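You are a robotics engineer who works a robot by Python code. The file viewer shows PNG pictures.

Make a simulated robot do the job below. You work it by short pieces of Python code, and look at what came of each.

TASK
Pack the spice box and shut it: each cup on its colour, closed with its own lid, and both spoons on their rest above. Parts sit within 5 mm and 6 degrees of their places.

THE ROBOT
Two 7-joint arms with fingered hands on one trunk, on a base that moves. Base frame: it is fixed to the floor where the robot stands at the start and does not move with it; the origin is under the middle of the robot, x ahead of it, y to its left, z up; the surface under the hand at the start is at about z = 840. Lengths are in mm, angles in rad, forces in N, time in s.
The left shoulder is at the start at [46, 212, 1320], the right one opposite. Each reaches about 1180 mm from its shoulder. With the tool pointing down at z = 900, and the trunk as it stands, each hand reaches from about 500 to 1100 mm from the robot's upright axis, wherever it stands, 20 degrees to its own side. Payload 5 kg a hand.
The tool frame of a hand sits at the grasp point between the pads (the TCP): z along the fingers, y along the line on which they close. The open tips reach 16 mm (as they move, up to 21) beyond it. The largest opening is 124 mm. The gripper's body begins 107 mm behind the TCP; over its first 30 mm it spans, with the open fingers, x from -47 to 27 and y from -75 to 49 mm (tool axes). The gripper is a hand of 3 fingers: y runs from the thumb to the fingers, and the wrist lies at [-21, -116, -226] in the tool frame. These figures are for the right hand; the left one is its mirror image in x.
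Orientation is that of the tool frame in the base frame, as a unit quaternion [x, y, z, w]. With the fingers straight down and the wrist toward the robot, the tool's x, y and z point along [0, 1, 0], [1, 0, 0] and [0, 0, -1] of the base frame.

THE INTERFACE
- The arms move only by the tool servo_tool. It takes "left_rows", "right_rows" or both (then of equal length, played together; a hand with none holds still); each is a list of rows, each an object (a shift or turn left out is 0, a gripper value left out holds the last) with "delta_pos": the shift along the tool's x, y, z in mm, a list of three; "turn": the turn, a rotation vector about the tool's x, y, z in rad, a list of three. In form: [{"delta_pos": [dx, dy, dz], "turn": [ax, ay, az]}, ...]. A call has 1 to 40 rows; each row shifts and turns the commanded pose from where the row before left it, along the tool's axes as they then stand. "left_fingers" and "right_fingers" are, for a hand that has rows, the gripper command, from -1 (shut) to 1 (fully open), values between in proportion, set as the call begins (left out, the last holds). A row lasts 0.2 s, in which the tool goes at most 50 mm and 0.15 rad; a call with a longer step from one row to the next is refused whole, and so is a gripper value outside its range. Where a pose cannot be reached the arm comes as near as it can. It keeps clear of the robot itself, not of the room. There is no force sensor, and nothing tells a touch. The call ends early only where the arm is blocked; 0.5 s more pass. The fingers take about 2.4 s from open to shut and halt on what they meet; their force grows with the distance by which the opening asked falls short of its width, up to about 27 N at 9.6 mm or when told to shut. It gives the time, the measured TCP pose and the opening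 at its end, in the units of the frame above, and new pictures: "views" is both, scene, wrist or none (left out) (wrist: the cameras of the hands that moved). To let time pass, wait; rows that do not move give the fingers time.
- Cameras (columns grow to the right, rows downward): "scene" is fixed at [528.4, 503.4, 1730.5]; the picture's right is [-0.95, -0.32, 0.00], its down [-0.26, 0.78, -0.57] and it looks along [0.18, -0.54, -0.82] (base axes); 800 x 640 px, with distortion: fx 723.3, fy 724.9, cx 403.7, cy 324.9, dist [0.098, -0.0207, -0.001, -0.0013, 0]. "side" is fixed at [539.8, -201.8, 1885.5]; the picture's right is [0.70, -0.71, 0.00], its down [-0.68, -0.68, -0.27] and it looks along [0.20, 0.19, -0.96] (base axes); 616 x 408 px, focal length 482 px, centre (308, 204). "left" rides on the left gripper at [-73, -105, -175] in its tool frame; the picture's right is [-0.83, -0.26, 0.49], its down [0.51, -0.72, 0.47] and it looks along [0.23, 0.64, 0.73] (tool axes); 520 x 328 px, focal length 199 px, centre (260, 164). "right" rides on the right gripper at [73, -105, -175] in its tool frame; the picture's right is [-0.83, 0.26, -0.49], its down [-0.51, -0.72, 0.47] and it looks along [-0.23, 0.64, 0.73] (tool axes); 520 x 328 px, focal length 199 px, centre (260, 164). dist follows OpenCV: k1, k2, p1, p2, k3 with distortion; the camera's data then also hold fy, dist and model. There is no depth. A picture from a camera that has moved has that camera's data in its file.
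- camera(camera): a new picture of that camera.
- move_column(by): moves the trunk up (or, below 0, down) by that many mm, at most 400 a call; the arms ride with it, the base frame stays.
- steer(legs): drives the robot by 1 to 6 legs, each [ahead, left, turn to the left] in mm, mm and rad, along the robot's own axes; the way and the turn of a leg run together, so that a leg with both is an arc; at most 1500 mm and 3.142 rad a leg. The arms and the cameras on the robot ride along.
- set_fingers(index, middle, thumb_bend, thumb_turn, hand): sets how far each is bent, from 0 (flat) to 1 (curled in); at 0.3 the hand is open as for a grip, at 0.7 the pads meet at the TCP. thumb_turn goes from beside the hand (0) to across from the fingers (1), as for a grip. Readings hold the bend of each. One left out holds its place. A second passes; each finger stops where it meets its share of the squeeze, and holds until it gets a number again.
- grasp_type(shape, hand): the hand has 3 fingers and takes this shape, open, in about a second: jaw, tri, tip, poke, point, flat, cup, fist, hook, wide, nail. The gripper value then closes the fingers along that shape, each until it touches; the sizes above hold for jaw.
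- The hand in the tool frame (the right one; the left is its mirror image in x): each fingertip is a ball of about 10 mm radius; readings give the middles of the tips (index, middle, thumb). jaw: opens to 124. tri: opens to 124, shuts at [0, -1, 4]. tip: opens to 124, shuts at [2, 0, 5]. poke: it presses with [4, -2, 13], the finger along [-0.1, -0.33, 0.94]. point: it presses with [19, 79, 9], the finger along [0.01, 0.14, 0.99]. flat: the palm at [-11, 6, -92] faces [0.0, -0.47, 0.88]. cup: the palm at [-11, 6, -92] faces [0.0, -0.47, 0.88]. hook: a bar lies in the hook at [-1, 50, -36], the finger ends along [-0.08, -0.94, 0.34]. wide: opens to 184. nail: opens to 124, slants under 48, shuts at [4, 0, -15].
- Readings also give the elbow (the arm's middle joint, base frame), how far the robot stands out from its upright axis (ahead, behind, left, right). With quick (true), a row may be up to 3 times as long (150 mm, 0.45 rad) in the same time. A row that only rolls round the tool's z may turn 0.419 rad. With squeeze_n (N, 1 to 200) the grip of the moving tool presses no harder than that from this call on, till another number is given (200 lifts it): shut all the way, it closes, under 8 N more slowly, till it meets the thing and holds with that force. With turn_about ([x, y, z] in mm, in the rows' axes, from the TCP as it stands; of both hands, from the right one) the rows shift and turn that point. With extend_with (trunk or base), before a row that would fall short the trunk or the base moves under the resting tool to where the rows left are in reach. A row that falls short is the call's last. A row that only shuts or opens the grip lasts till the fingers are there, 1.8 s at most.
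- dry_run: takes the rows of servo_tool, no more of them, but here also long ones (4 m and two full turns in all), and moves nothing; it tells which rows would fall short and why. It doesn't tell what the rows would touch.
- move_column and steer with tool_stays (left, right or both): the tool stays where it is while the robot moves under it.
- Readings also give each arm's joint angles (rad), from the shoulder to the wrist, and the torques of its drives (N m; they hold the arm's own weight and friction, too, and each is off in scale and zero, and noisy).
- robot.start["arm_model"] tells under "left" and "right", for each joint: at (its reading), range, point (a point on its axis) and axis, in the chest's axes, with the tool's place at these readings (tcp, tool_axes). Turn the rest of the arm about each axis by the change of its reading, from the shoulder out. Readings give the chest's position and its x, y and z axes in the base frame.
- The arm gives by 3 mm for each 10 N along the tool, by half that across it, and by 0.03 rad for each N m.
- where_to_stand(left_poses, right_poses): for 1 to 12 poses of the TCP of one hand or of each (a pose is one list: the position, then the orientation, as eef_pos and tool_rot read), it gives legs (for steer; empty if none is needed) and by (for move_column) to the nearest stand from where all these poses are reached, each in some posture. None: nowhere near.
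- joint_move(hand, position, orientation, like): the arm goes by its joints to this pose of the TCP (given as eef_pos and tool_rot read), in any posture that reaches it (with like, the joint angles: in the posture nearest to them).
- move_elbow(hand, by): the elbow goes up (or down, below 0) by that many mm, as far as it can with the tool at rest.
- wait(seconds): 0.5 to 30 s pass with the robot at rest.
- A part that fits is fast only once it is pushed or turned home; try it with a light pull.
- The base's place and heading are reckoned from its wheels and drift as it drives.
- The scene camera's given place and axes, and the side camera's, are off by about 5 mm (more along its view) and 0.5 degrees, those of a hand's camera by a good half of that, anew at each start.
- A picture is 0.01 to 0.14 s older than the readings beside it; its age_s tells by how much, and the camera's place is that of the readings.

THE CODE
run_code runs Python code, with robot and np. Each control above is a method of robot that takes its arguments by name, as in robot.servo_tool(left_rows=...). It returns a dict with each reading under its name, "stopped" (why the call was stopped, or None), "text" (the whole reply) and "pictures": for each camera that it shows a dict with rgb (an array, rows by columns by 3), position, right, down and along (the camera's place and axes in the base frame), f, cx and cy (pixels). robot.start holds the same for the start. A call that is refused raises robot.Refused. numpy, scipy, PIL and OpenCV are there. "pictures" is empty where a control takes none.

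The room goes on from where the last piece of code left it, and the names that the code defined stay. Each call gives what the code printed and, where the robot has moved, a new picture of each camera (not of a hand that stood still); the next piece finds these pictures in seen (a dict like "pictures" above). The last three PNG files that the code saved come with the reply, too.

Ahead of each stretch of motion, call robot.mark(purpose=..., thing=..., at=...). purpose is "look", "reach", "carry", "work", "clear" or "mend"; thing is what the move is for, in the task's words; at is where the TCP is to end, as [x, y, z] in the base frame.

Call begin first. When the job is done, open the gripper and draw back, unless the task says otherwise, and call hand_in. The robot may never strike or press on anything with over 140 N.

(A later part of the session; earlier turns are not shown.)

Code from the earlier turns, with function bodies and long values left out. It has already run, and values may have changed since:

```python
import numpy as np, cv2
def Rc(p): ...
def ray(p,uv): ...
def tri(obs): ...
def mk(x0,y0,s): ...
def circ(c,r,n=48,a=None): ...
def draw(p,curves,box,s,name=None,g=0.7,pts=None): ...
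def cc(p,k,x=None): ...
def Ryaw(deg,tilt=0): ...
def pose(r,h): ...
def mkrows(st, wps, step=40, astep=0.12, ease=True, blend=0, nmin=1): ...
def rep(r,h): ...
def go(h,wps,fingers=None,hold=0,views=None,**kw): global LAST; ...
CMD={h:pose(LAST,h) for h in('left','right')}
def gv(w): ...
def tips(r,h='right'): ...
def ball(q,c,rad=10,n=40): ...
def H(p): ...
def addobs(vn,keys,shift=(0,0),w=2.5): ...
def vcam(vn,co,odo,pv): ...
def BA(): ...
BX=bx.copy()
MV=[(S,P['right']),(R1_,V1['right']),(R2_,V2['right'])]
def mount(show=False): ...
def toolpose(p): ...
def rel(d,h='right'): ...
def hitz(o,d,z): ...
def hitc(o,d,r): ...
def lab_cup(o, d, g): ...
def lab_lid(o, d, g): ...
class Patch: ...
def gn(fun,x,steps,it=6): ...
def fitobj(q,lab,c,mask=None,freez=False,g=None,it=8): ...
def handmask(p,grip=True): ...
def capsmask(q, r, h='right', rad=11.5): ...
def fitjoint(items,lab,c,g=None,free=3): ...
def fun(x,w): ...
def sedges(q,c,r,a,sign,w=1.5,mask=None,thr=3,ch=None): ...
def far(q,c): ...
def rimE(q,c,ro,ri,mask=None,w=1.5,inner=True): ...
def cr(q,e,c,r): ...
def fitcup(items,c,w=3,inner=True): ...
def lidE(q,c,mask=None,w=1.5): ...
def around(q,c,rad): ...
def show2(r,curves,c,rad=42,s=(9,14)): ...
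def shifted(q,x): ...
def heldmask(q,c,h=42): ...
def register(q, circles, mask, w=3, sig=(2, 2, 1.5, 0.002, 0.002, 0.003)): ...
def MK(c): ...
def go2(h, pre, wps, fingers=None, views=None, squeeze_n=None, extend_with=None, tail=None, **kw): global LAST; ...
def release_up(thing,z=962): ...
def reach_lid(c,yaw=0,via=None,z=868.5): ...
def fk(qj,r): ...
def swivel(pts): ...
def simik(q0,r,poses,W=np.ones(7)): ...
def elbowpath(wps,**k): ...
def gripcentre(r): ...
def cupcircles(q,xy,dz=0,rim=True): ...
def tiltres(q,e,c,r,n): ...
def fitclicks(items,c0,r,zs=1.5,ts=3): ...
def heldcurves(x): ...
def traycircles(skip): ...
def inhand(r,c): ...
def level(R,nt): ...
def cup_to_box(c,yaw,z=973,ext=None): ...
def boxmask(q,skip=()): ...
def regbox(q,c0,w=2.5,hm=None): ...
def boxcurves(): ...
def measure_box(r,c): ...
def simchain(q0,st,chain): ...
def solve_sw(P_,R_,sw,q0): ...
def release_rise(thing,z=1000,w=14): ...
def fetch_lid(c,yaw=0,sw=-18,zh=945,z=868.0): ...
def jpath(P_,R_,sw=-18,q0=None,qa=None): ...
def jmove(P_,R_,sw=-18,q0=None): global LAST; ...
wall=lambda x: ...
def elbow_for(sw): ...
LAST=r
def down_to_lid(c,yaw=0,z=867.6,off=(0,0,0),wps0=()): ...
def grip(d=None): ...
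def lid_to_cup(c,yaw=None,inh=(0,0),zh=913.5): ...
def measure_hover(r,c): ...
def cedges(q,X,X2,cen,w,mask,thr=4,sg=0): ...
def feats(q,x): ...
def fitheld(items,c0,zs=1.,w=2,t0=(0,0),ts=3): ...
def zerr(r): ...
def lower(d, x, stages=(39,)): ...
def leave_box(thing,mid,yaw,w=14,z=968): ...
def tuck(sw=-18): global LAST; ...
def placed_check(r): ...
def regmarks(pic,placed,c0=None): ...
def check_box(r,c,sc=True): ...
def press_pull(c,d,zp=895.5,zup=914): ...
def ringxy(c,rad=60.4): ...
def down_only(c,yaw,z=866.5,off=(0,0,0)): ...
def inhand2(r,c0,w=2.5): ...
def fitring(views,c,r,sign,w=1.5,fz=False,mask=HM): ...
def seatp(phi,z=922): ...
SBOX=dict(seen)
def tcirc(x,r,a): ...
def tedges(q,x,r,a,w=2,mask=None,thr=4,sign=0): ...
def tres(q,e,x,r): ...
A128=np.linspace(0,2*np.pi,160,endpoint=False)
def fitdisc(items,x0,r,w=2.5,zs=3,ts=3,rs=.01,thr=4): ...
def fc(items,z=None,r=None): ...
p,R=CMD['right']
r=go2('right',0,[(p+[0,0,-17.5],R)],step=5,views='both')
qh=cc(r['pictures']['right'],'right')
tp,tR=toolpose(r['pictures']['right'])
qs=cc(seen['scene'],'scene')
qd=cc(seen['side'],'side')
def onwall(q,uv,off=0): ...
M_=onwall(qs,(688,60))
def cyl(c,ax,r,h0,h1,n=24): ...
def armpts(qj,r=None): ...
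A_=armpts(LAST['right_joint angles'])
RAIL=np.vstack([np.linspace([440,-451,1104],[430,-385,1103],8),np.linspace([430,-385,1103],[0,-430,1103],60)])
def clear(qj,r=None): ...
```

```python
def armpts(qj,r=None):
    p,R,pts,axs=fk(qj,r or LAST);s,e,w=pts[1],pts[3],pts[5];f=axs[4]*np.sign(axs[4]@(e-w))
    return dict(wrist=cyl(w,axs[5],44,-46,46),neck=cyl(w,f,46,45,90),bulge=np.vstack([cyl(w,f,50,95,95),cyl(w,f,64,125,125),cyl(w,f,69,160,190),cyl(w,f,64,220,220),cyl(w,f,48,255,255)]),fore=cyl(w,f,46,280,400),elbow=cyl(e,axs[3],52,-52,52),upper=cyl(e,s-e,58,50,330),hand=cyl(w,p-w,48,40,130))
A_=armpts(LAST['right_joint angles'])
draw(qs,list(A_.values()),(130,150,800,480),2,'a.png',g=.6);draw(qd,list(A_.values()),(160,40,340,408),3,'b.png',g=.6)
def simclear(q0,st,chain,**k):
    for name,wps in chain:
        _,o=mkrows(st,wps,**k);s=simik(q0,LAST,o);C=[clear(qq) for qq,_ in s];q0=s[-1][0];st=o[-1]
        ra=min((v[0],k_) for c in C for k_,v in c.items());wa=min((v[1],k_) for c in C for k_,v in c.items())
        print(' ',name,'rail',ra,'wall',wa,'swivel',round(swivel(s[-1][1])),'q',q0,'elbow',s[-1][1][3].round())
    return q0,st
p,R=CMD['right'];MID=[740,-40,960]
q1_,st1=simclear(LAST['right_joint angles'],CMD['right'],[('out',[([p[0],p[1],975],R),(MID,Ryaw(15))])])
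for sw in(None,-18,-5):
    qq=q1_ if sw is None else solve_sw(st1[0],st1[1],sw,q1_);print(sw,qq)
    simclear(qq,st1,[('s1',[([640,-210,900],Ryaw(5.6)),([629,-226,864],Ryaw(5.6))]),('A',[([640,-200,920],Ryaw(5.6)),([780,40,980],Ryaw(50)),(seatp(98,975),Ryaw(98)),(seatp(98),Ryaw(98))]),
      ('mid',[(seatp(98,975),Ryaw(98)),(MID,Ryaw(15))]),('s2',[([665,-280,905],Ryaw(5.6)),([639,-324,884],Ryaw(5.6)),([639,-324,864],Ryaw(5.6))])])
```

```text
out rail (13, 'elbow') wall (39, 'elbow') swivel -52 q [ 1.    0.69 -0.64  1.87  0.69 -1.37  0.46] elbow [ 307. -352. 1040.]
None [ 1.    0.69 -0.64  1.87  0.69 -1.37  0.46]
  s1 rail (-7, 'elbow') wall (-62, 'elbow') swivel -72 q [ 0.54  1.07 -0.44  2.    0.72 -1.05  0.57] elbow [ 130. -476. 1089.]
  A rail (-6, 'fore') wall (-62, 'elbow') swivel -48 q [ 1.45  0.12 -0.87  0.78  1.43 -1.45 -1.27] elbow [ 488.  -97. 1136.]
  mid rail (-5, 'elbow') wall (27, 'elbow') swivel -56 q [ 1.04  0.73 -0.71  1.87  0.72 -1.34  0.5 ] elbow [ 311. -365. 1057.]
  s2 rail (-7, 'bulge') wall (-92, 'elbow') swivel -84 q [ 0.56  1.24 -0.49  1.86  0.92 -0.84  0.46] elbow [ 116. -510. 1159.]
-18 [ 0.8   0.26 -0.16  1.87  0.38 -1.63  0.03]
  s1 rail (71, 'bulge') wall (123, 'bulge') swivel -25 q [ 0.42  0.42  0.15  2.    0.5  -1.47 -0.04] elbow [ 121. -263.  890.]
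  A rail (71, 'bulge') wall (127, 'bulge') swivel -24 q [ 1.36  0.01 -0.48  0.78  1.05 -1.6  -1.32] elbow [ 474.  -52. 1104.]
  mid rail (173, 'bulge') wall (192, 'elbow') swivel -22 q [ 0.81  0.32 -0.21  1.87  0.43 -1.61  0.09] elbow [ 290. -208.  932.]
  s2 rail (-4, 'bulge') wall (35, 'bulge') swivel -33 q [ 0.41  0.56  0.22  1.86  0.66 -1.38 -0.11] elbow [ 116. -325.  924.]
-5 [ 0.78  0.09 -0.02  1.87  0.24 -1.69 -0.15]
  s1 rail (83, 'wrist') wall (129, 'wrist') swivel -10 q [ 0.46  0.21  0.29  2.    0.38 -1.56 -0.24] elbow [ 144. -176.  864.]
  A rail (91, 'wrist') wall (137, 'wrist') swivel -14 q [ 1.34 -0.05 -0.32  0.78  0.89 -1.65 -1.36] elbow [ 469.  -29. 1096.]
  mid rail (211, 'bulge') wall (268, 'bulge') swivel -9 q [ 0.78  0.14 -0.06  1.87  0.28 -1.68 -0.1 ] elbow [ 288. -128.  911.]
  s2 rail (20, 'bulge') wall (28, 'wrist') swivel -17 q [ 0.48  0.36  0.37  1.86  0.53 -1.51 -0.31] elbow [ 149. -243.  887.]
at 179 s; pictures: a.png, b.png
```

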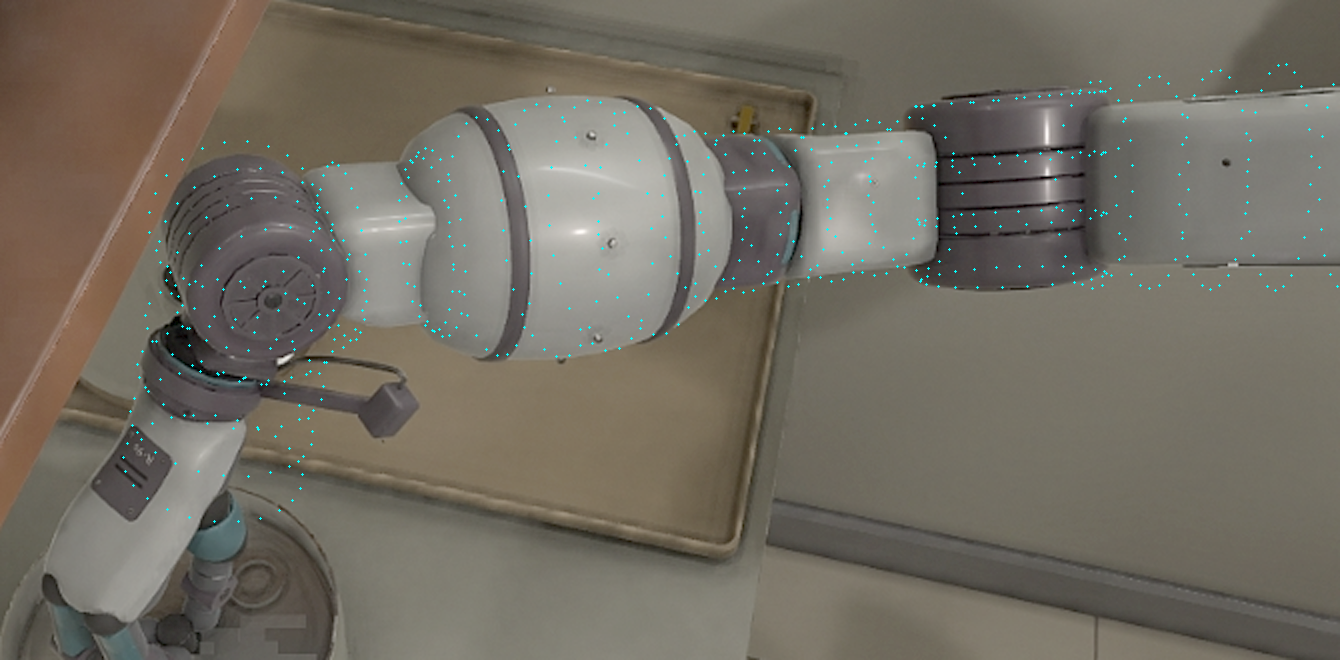

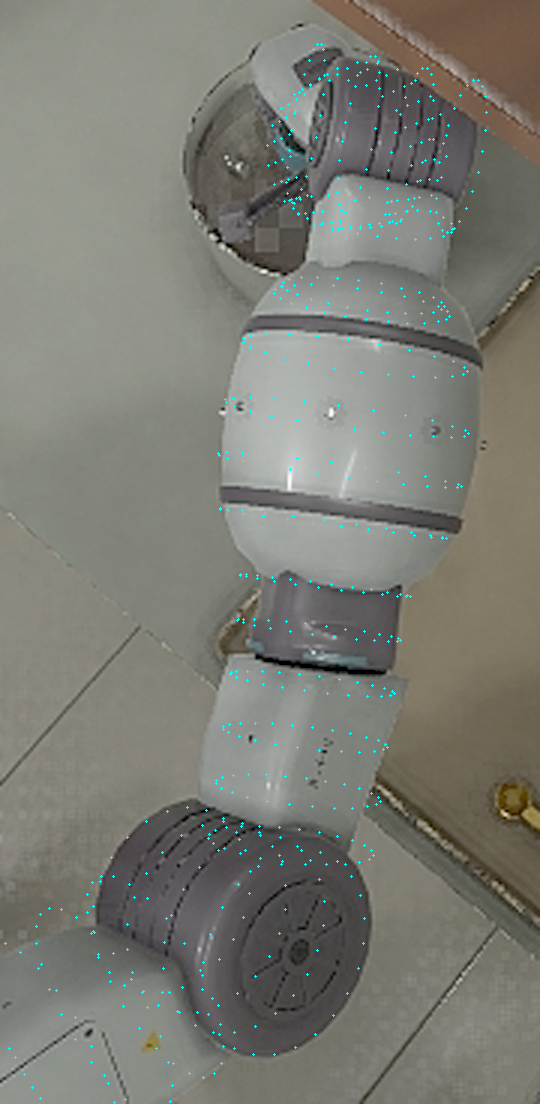

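```python
p,R=CMD['right'];MID=[785,40,965]
wps=[([p[0],p[1],978],R),(MID,Ryaw(5.6))]
simclear(LAST['right_joint angles'],CMD['right'],[('out',wps)])
robot.mark(purpose='clear',thing='spoon rest (insert)',at=MID)
r=go2('right',2,[([p[0],p[1],p[2]+22],R)],step=8,ease=False,fingers=gv(27),tail=[(wps,dict(step=36,blend=22))],views='both');RM=r
qh=cc(r['pictures']['right'],'right');qs=cc(r['pictures']['scene'],'scene');qd=cc(robot.camera(camera='side')['pictures']['side'],'side');SI=(qh,qs,qd)
C0=np.r_[BX[:2],905]
draw(qs,[],(120,384,310,560),6,'a.png',g=.55);draw(qd,[],(218,49,312,146),11,'b.png',g=.55);b=around(qh,C0+[0,0,10],100);print(b);draw(qh,[],b,5,'c.png',g=.55);
```

```text
out rail (67, 'elbow') wall (113, 'elbow') swivel -48 q [ 1.1   0.5  -0.73  1.76  0.5  -1.48  0.64] elbow [ 368. -272. 1031.]
right t 183.3 pos [783.4  38.7 966.1] err [-1.6 -1.3  1.1] rot err deg [ 0.08 -0.08 -0.17] w 28.9 stopped None
  tips [[11.5, 23.2, 4.8], [-12.3, 22.9, 5.1], [0.3, -24.7, 2.7]] elbow [363.0, -269.8, 1025.7] q [1.093, 0.496, -0.716, 1.768, 0.496, -1.491, 0.644] tau [34.86, 5.83, 10.53, 9.8, -0.61, 0.99, 0.02]
  cam-tool [784.11  39.69 967.22]
(np.float64(16.247397547014515), np.float64(25.43661558329893), np.float64(220.0328513034573), np.float64(182.82862992420837))
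at 183 s; pictures: scene, right, side, a.png, b.png, c.png
```

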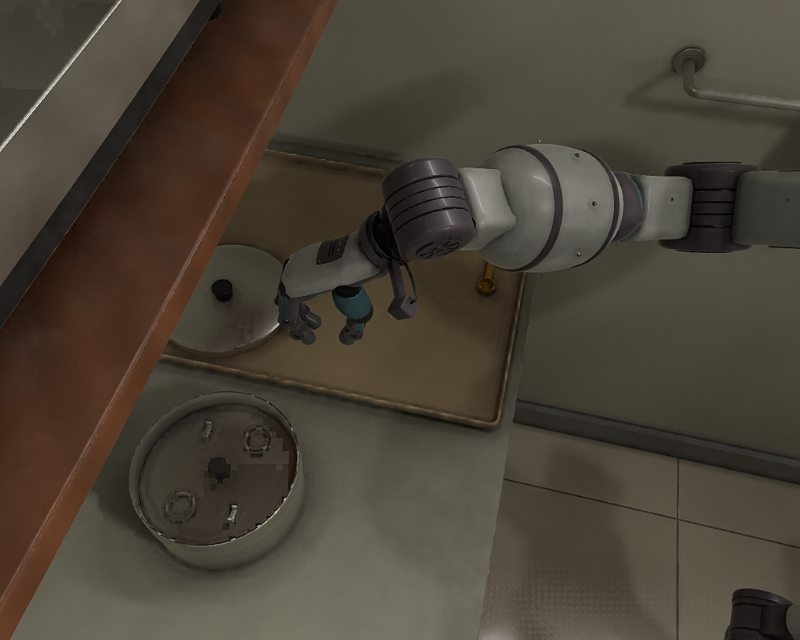

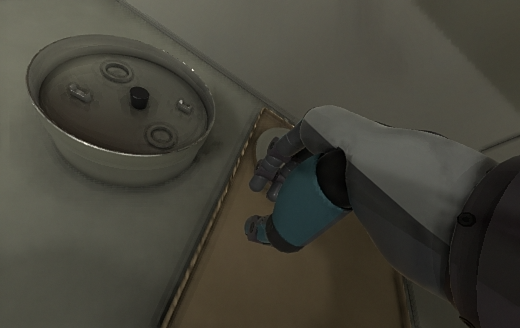

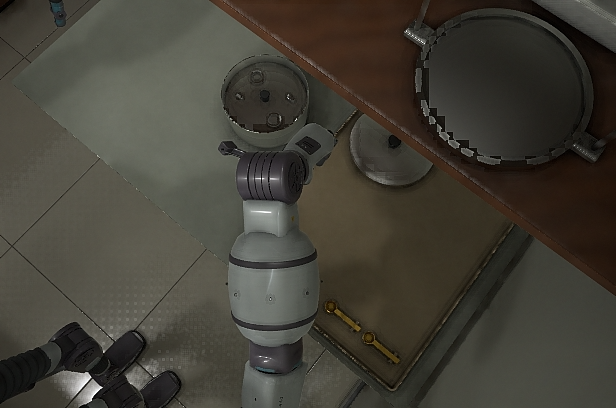

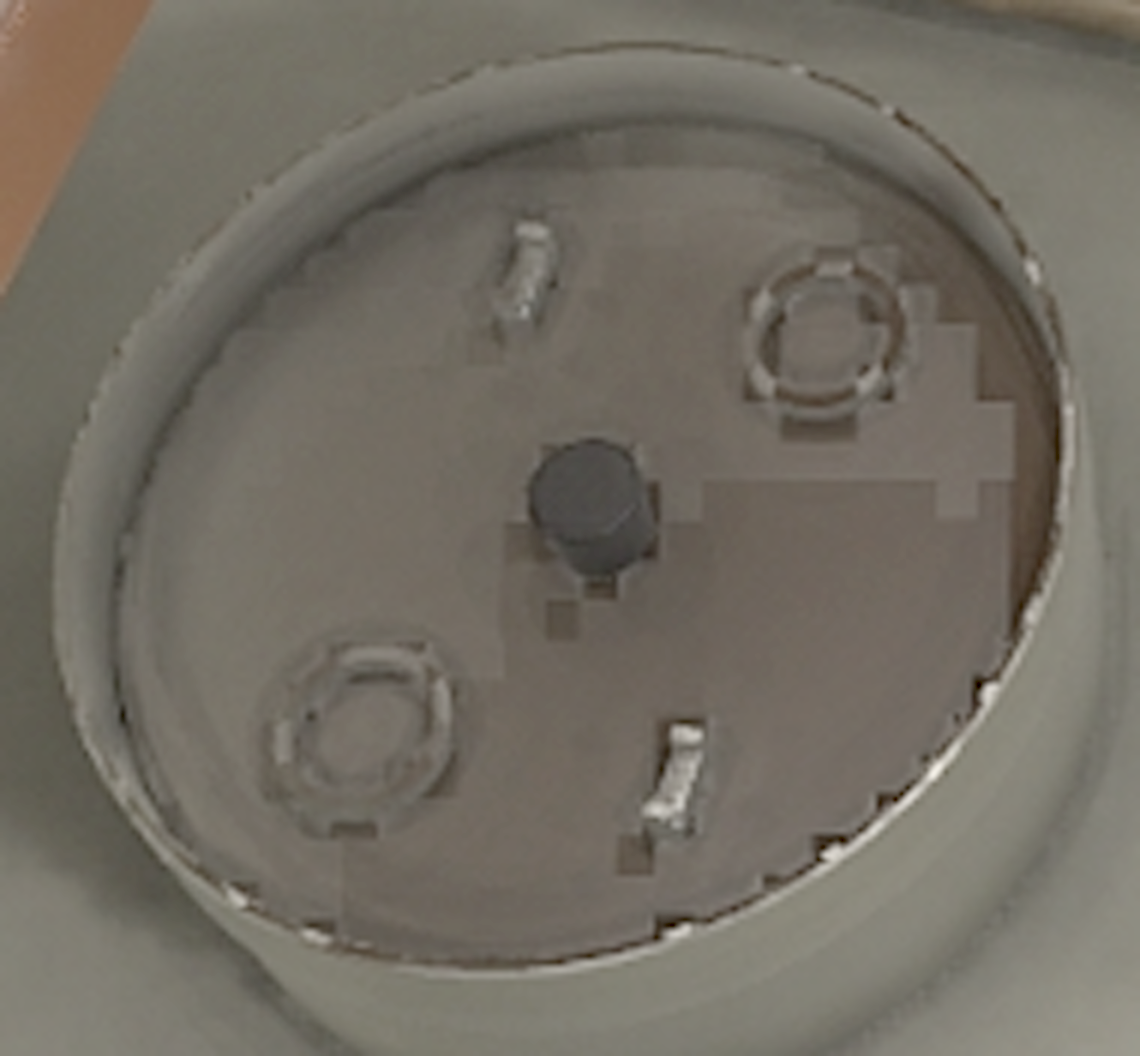

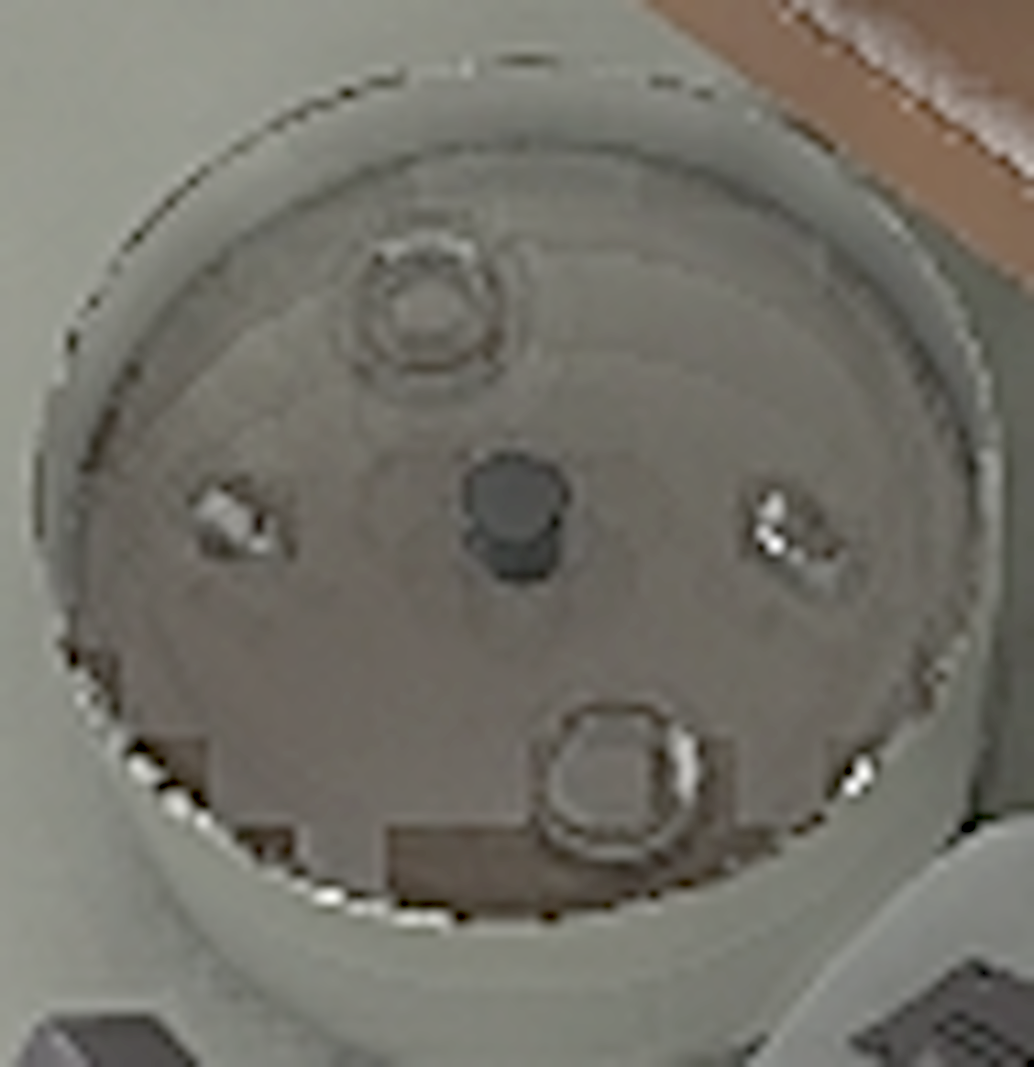

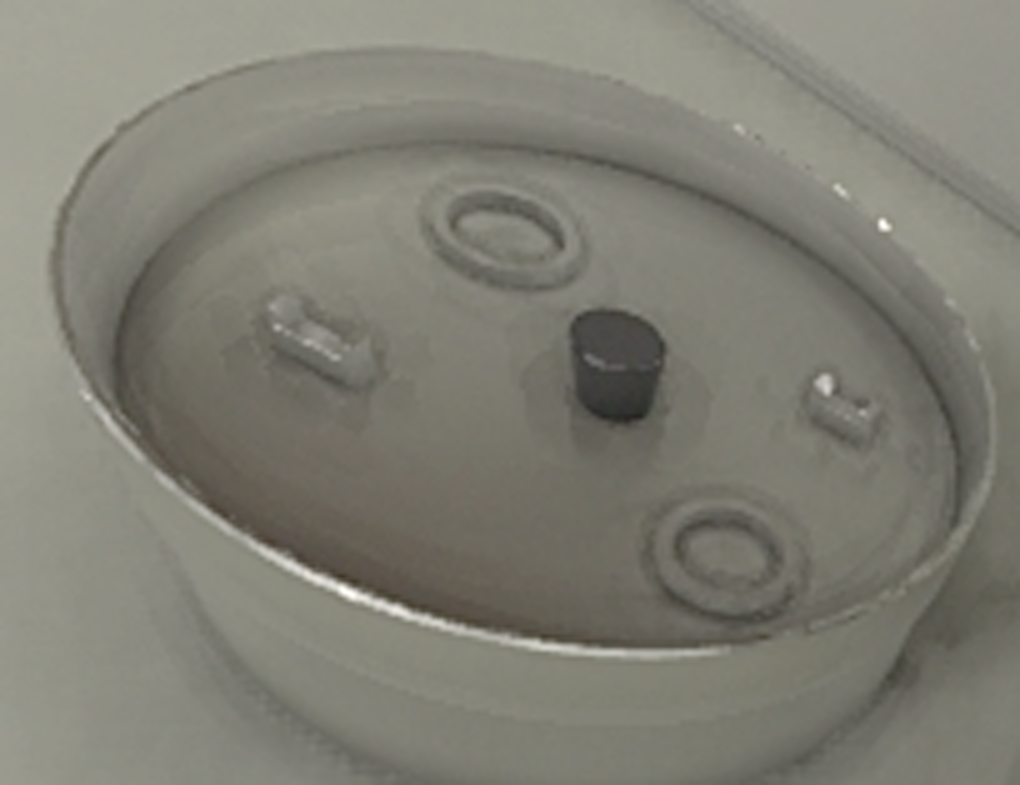

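```python
qh,qs,qd=SI;f1=mk(120,384,6);f2=mk(218,49,11);f3=mk(16,25,5)
F=dict(ringA=((828,335),(618,780),(728,552)),ringB=((362,738),(430,310),(503,232)),Ain=((513,308),(770,505),(824,383)),Aout=((531,232),(822,548),(872,410)),Bin=((686,735),(258,535),(358,345)),Bout=((657,812),(205,497),(283,305)),knob=((585,490),(516,495),(617,338)))
FE={}
for k,(a,b,c) in F.items():
    X,e=tri([(qs,f1(*a)),(qd,f2(*b)),(qh,f3(*c))]);X2,_=tri([(qs,f1(*a)),(qd,f2(*b))]);FE[k]=X;print(k,X,X2,e)
for s_ in'AB':
    fk_=(FE[s_+'in']+FE[s_+'out'])/2;d=fk_-FE['ring'+s_];print(s_,'fork',fk_,'gap',np.linalg.norm(FE[s_+'in']-FE[s_+'out']),'dist',np.linalg.norm(d[:2]),'dir',np.degrees(np.arctan2(d[1],d[0])))
draw(qh,[],(56,70,106,110),22,'a.png',g=.55);draw(qh,[],(165,88,205,122),25,'b.png',g=.55);draw(qs,[],(215,495,250,532),25,'c.png',g=.55);
```

```text
ringA [823.32 182.09 908.55] [823.79 181.3  906.33] [array([-0.5, -0.3]), array([-0.6, -0.4]), array([0.7, 1.1])]
ringB [870.47 286.45 906.93] [871.29 286.11 904.74] [array([-0. , -0.2]), array([-0.5, -0.3]), array([0.8, 0.7])]
Ain [884.41 199.37 916.46] [884.44 199.52 915.2 ] [array([-1.3, -1. ]), array([-0.4,  0.3]), array([-0.5,  0.4])]
Aout [885.88 184.22 918.47] [885.82 184.34 918.38] [array([ 0.3, -0. ]), array([ 0.1, -0.1]), array([-0.2,  0. ])]
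Bin [808.66 269.01 916.42] [808.74 268.97 914.58] [array([ 0.2, -0.4]), array([-0. , -0.6]), array([-0.2,  0.9])]
Bout [806.86 283.98 916.22] [807.54 283.71 912.88] [array([ 0.4, -0.5]), array([-0.3, -0.8]), array([0.7, 1.4])]
knob [846.95 234.   926.32] [847.52 233.58 924.71] [array([-0.4, -0.3]), array([-0.5, -0.1]), array([0.7, 0.6])]
A fork [885.15 191.79 917.46] gap 15.355955361217347 dist 62.5840203212711 dir 8.92123188206184
B fork [807.76 276.5  916.32] gap 15.07377231848496 dist 63.49069376783534 dir -170.98487133215374
at 183 s; pictures: a.png, b.png, c.png
```

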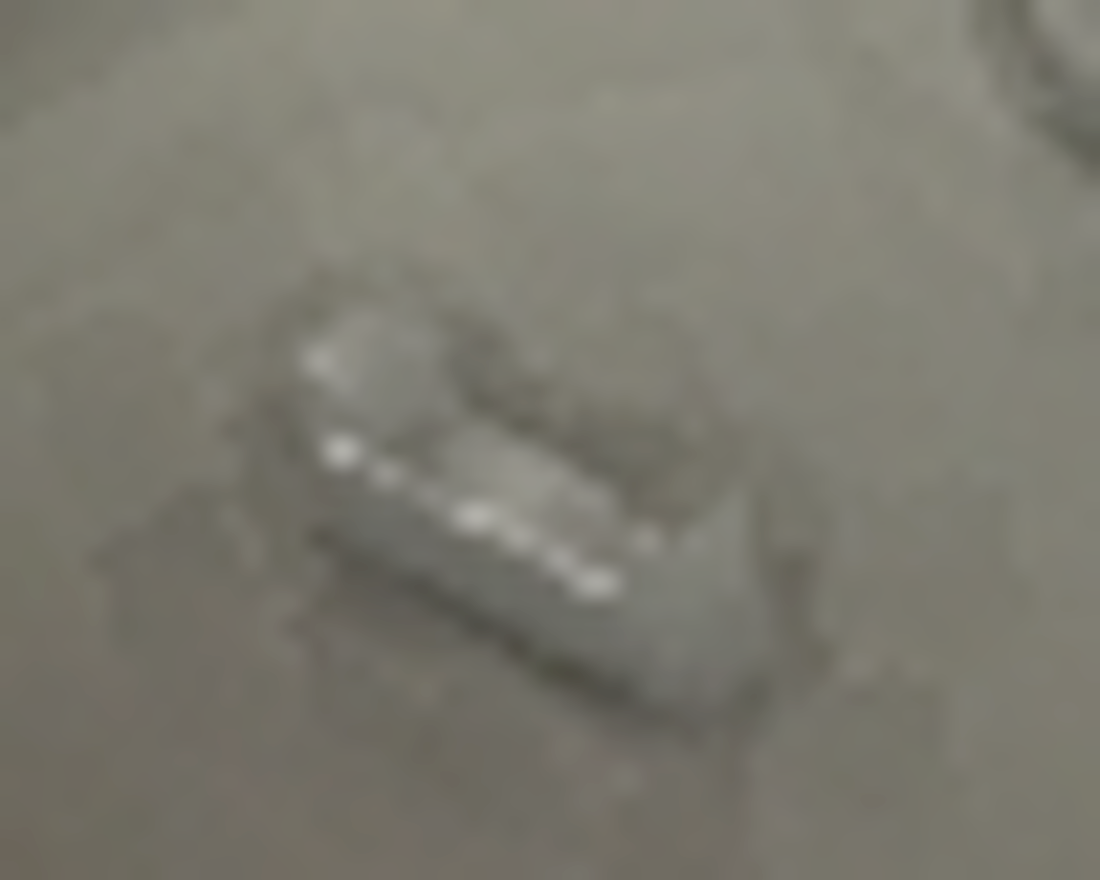

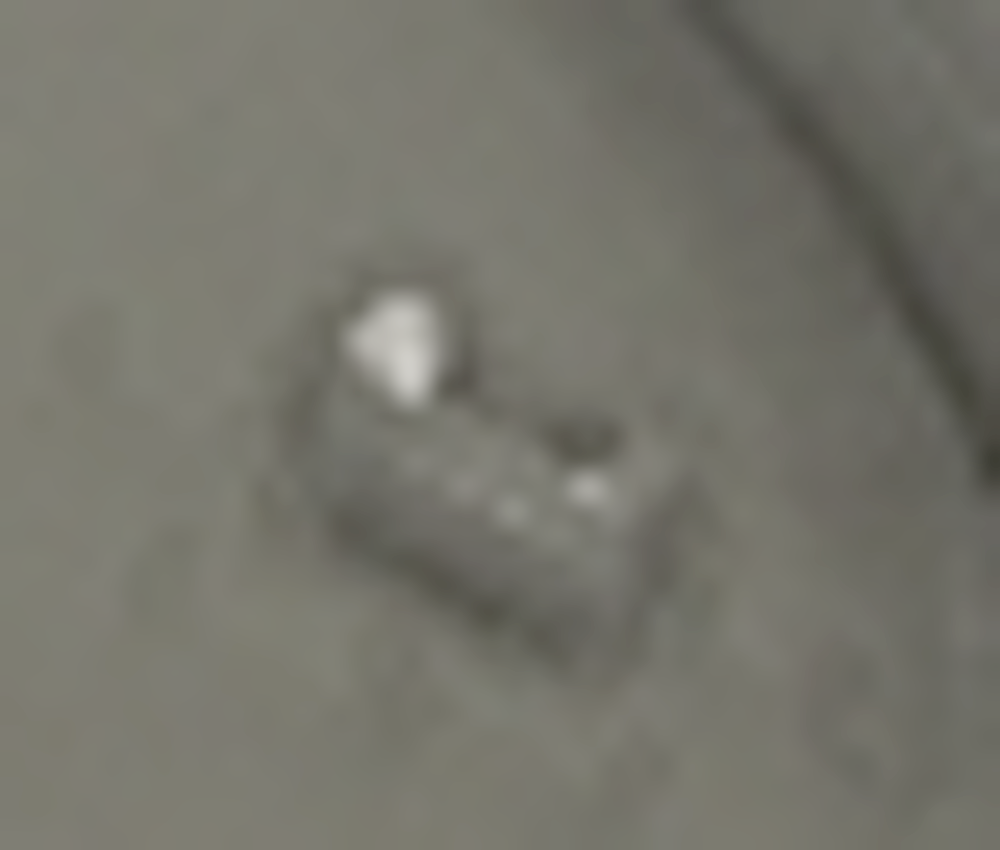

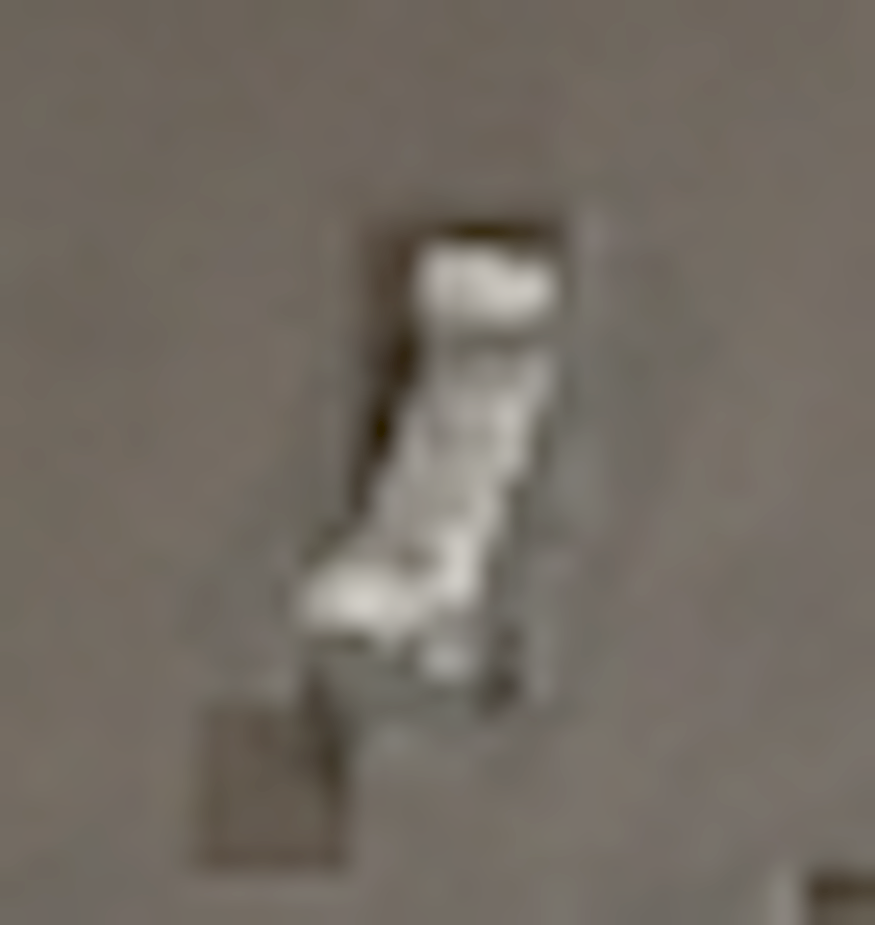

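```python
SP1=np.array([625.9,-189.7]);SP2=np.array([635.5,-287.5]);SD=np.array([np.cos(np.radians(-84.4)),np.sin(np.radians(-84.4))])
G1=SP1+36.5*SD;print(G1)
robot.mark(purpose='reach',thing='first spoon',at=[*G1,864])
tuck(-10)
wps=[([*(G1+[6,12]),915],Ryaw(5.6)),([*(G1+[1.3,1.3]),888],Ryaw(5.6))]
simclear(LAST['right_joint angles'],CMD['right'],[('s1',wps)])
```

```text
[ 629.46 -226.03]
swivel now -47 to [324.48 -90.3  929.27] q [ 0.87  0.07 -0.22  1.77  0.1  -1.65  0.16]
right t 185.0 pos [783.4  38.8 966. ] err [-1.6 -1.2  1. ] rot err deg [ 0.08 -0.08 -0.17] w 28.9 stopped None
  tips [[11.5, 23.2, 4.8], [-12.3, 22.9, 5.1], [0.3, -24.7, 2.7]] elbow [328.1, -108.3, 933.6] q [0.88, 0.105, -0.248, 1.766, 0.136, -1.639, 0.192] tau [33.46, 1.33, 1.96, 14.48, -0.1, 1.2, 0.2]
swivel -12.70399500890618
  s1 rail (68, 'bulge') wall (126, 'bulge') swivel -23 q [ 0.45  0.4   0.17  2.02  0.49 -1.53 -0.05] elbow [ 136. -255.  889.]
at 185 s; pictures: scene, side
```

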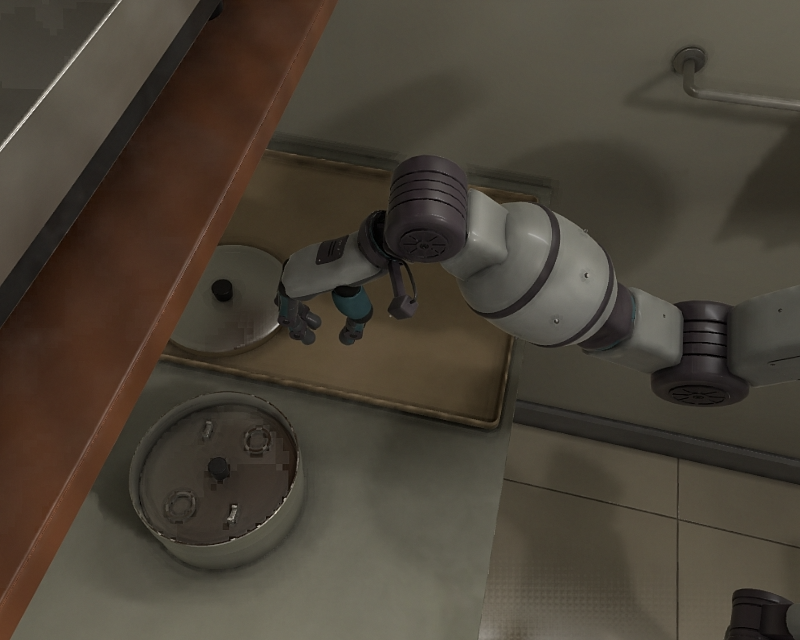

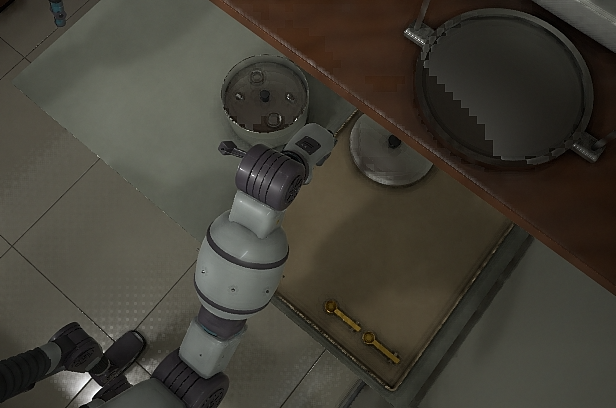

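```python
r=go2('right',0,wps,blend=18,views='both');RS1=r
def spoonc(b,d,z=856.4):
    d=np.array(d)/np.linalg.norm(d);n=np.array([-d[1],d[0]]);t=np.linspace(13,74,24)[:,None];b=np.array(b[:2])
    P=np.vstack([b+t*d+4.75*n,b+t*d-4.75*n,b+74*d+np.linspace(-4,4,4)[:,None]*n]);return [circ([*b,z],12.5,30),np.c_[P,np.full(len(P),z)]]
qh=cc(r['pictures']['right'],'right');qs=cc(r['pictures']['scene'],'scene')
cv=spoonc(SP1,SD)+spoonc(SP2,SD)
b=around(qh,[*G1,866],55);print(b);draw(qh,cv,b,9,'a.png',g=.6);b=around(qs,[*G1,876],55);print(b);draw(qs,cv,b,10,'b.png',g=.6);
```

```text
right t 187.7 pos [ 625.4 -224.7  890.1] err [-5.36  0.03  2.1 ] rot err deg [ 0.01 -0.16 -0.17] w 28.9 stopped None
  tips [[11.5, 23.2, 4.8], [-12.3, 22.9, 5.1], [0.3, -24.7, 2.7]] elbow [120.4, -311.5, 915.7] q [0.419, 0.534, 0.087, 2.039, 0.559, -1.459, 0.08] tau [18.81, 16.28, 6.66, 13.25, 0.11, 1.32, 0.08]
  cam-tool [ 626.62 -224.49  890.21]
(np.float64(196.71954534848143), np.float64(158.56792263660736), np.float64(305.3988183487392), np.float64(266.25060259326136))
(np.float64(453.8514995191895), np.float64(217.80123072619978), np.float64(530.4218623637655), np.float64(302.26865376369057))
at 188 s; pictures: scene, right, side, a.png, b.png
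```

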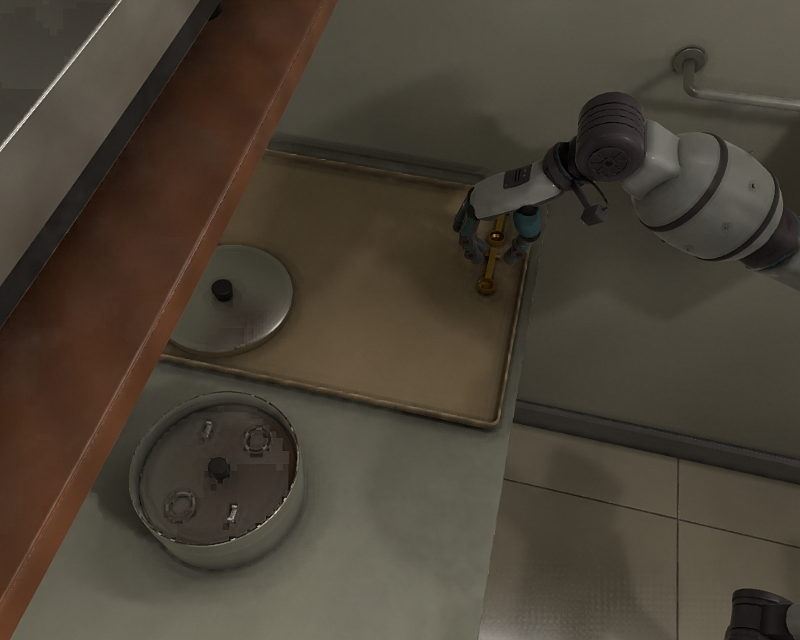

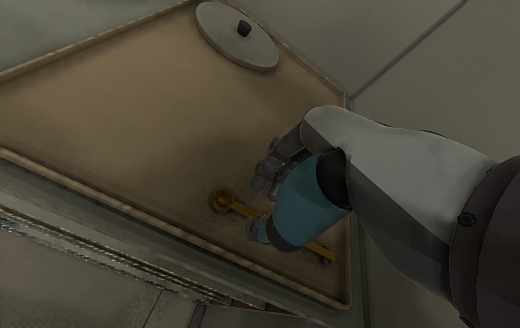

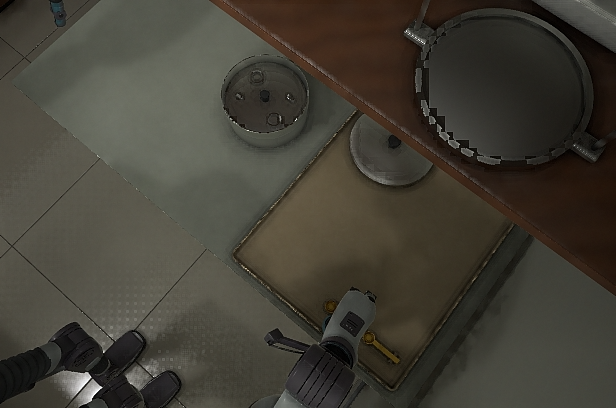

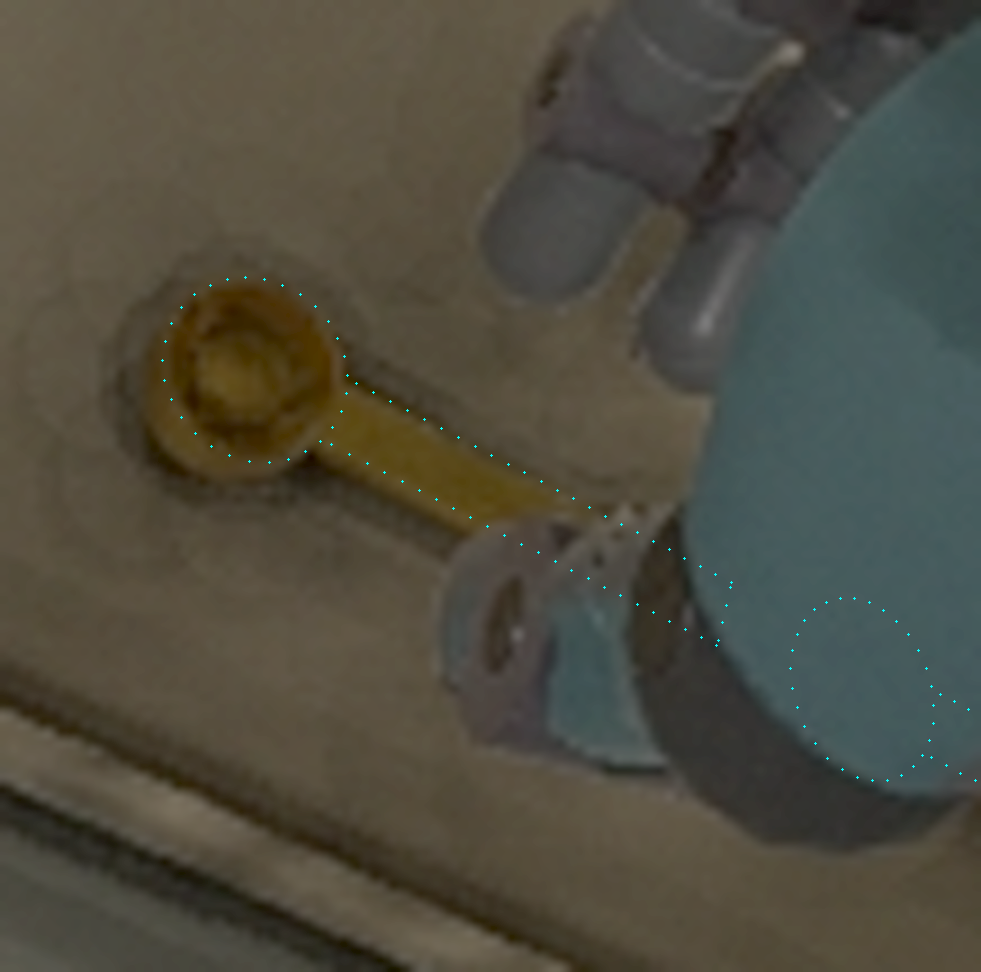

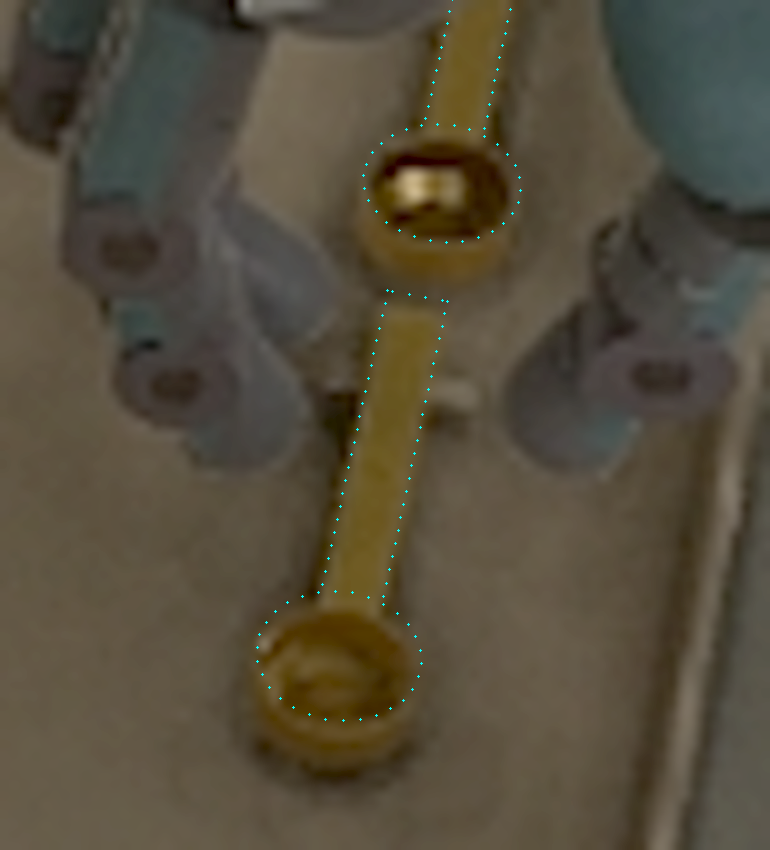

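```python
p,R=CMD['right']
r=go2('right',0,[(p+[3.2,-1.0,-12],R),(p+[3.2,-1.0,-26.3],R)],step=9,views='both');RS1b=r
qh=cc(r['pictures']['right'],'right');qs=cc(r['pictures']['scene'],'scene')
cv=spoonc(SP1,SD,855)
def tipsw(r,cam=True):
    t,R=toolpose(r['pictures']['right']) if cam else pose(r,'right');return t+np.array(r['right_fingertips'])@R.T
print(tipsw(r))
def balls(q,T,rad=10): return [cyl(c,c-q['position'],rad,0,0,24) for c in T]
b=around(qh,[*G1,866],55);draw(qh,cv+balls(qh,tipsw(r)),b,8,'a.png',g=.6);b=around(qs,[*G1,876],55);draw(qs,cv+balls(qs,tipsw(r)),b,12,'b.png',g=.6);
```

```text
right t 189.0 pos [ 630.4 -225.7  863.6] err [-3.56  0.03  1.9 ] rot err deg [ 0.    0.   -0.17] w 28.9 stopped None
  tips [[11.5, 23.2, 4.8], [-12.3, 22.9, 5.1], [0.3, -24.7, 2.7]] elbow [114.0, -307.1, 909.5] q [0.403, 0.524, 0.075, 2.0, 0.543, -1.408, 0.065] tau [18.11, 17.31, 7.12, 13.59, 0.29, 1.2, 0.01]
  cam-tool [ 631.62 -225.14  864.41]
[[ 653.64 -211.5   859.65]
 [ 655.58 -235.23  859.34]
 [ 607.01 -227.17  861.68]]
at 189 s; pictures: scene, right, side, a.png, b.png
```

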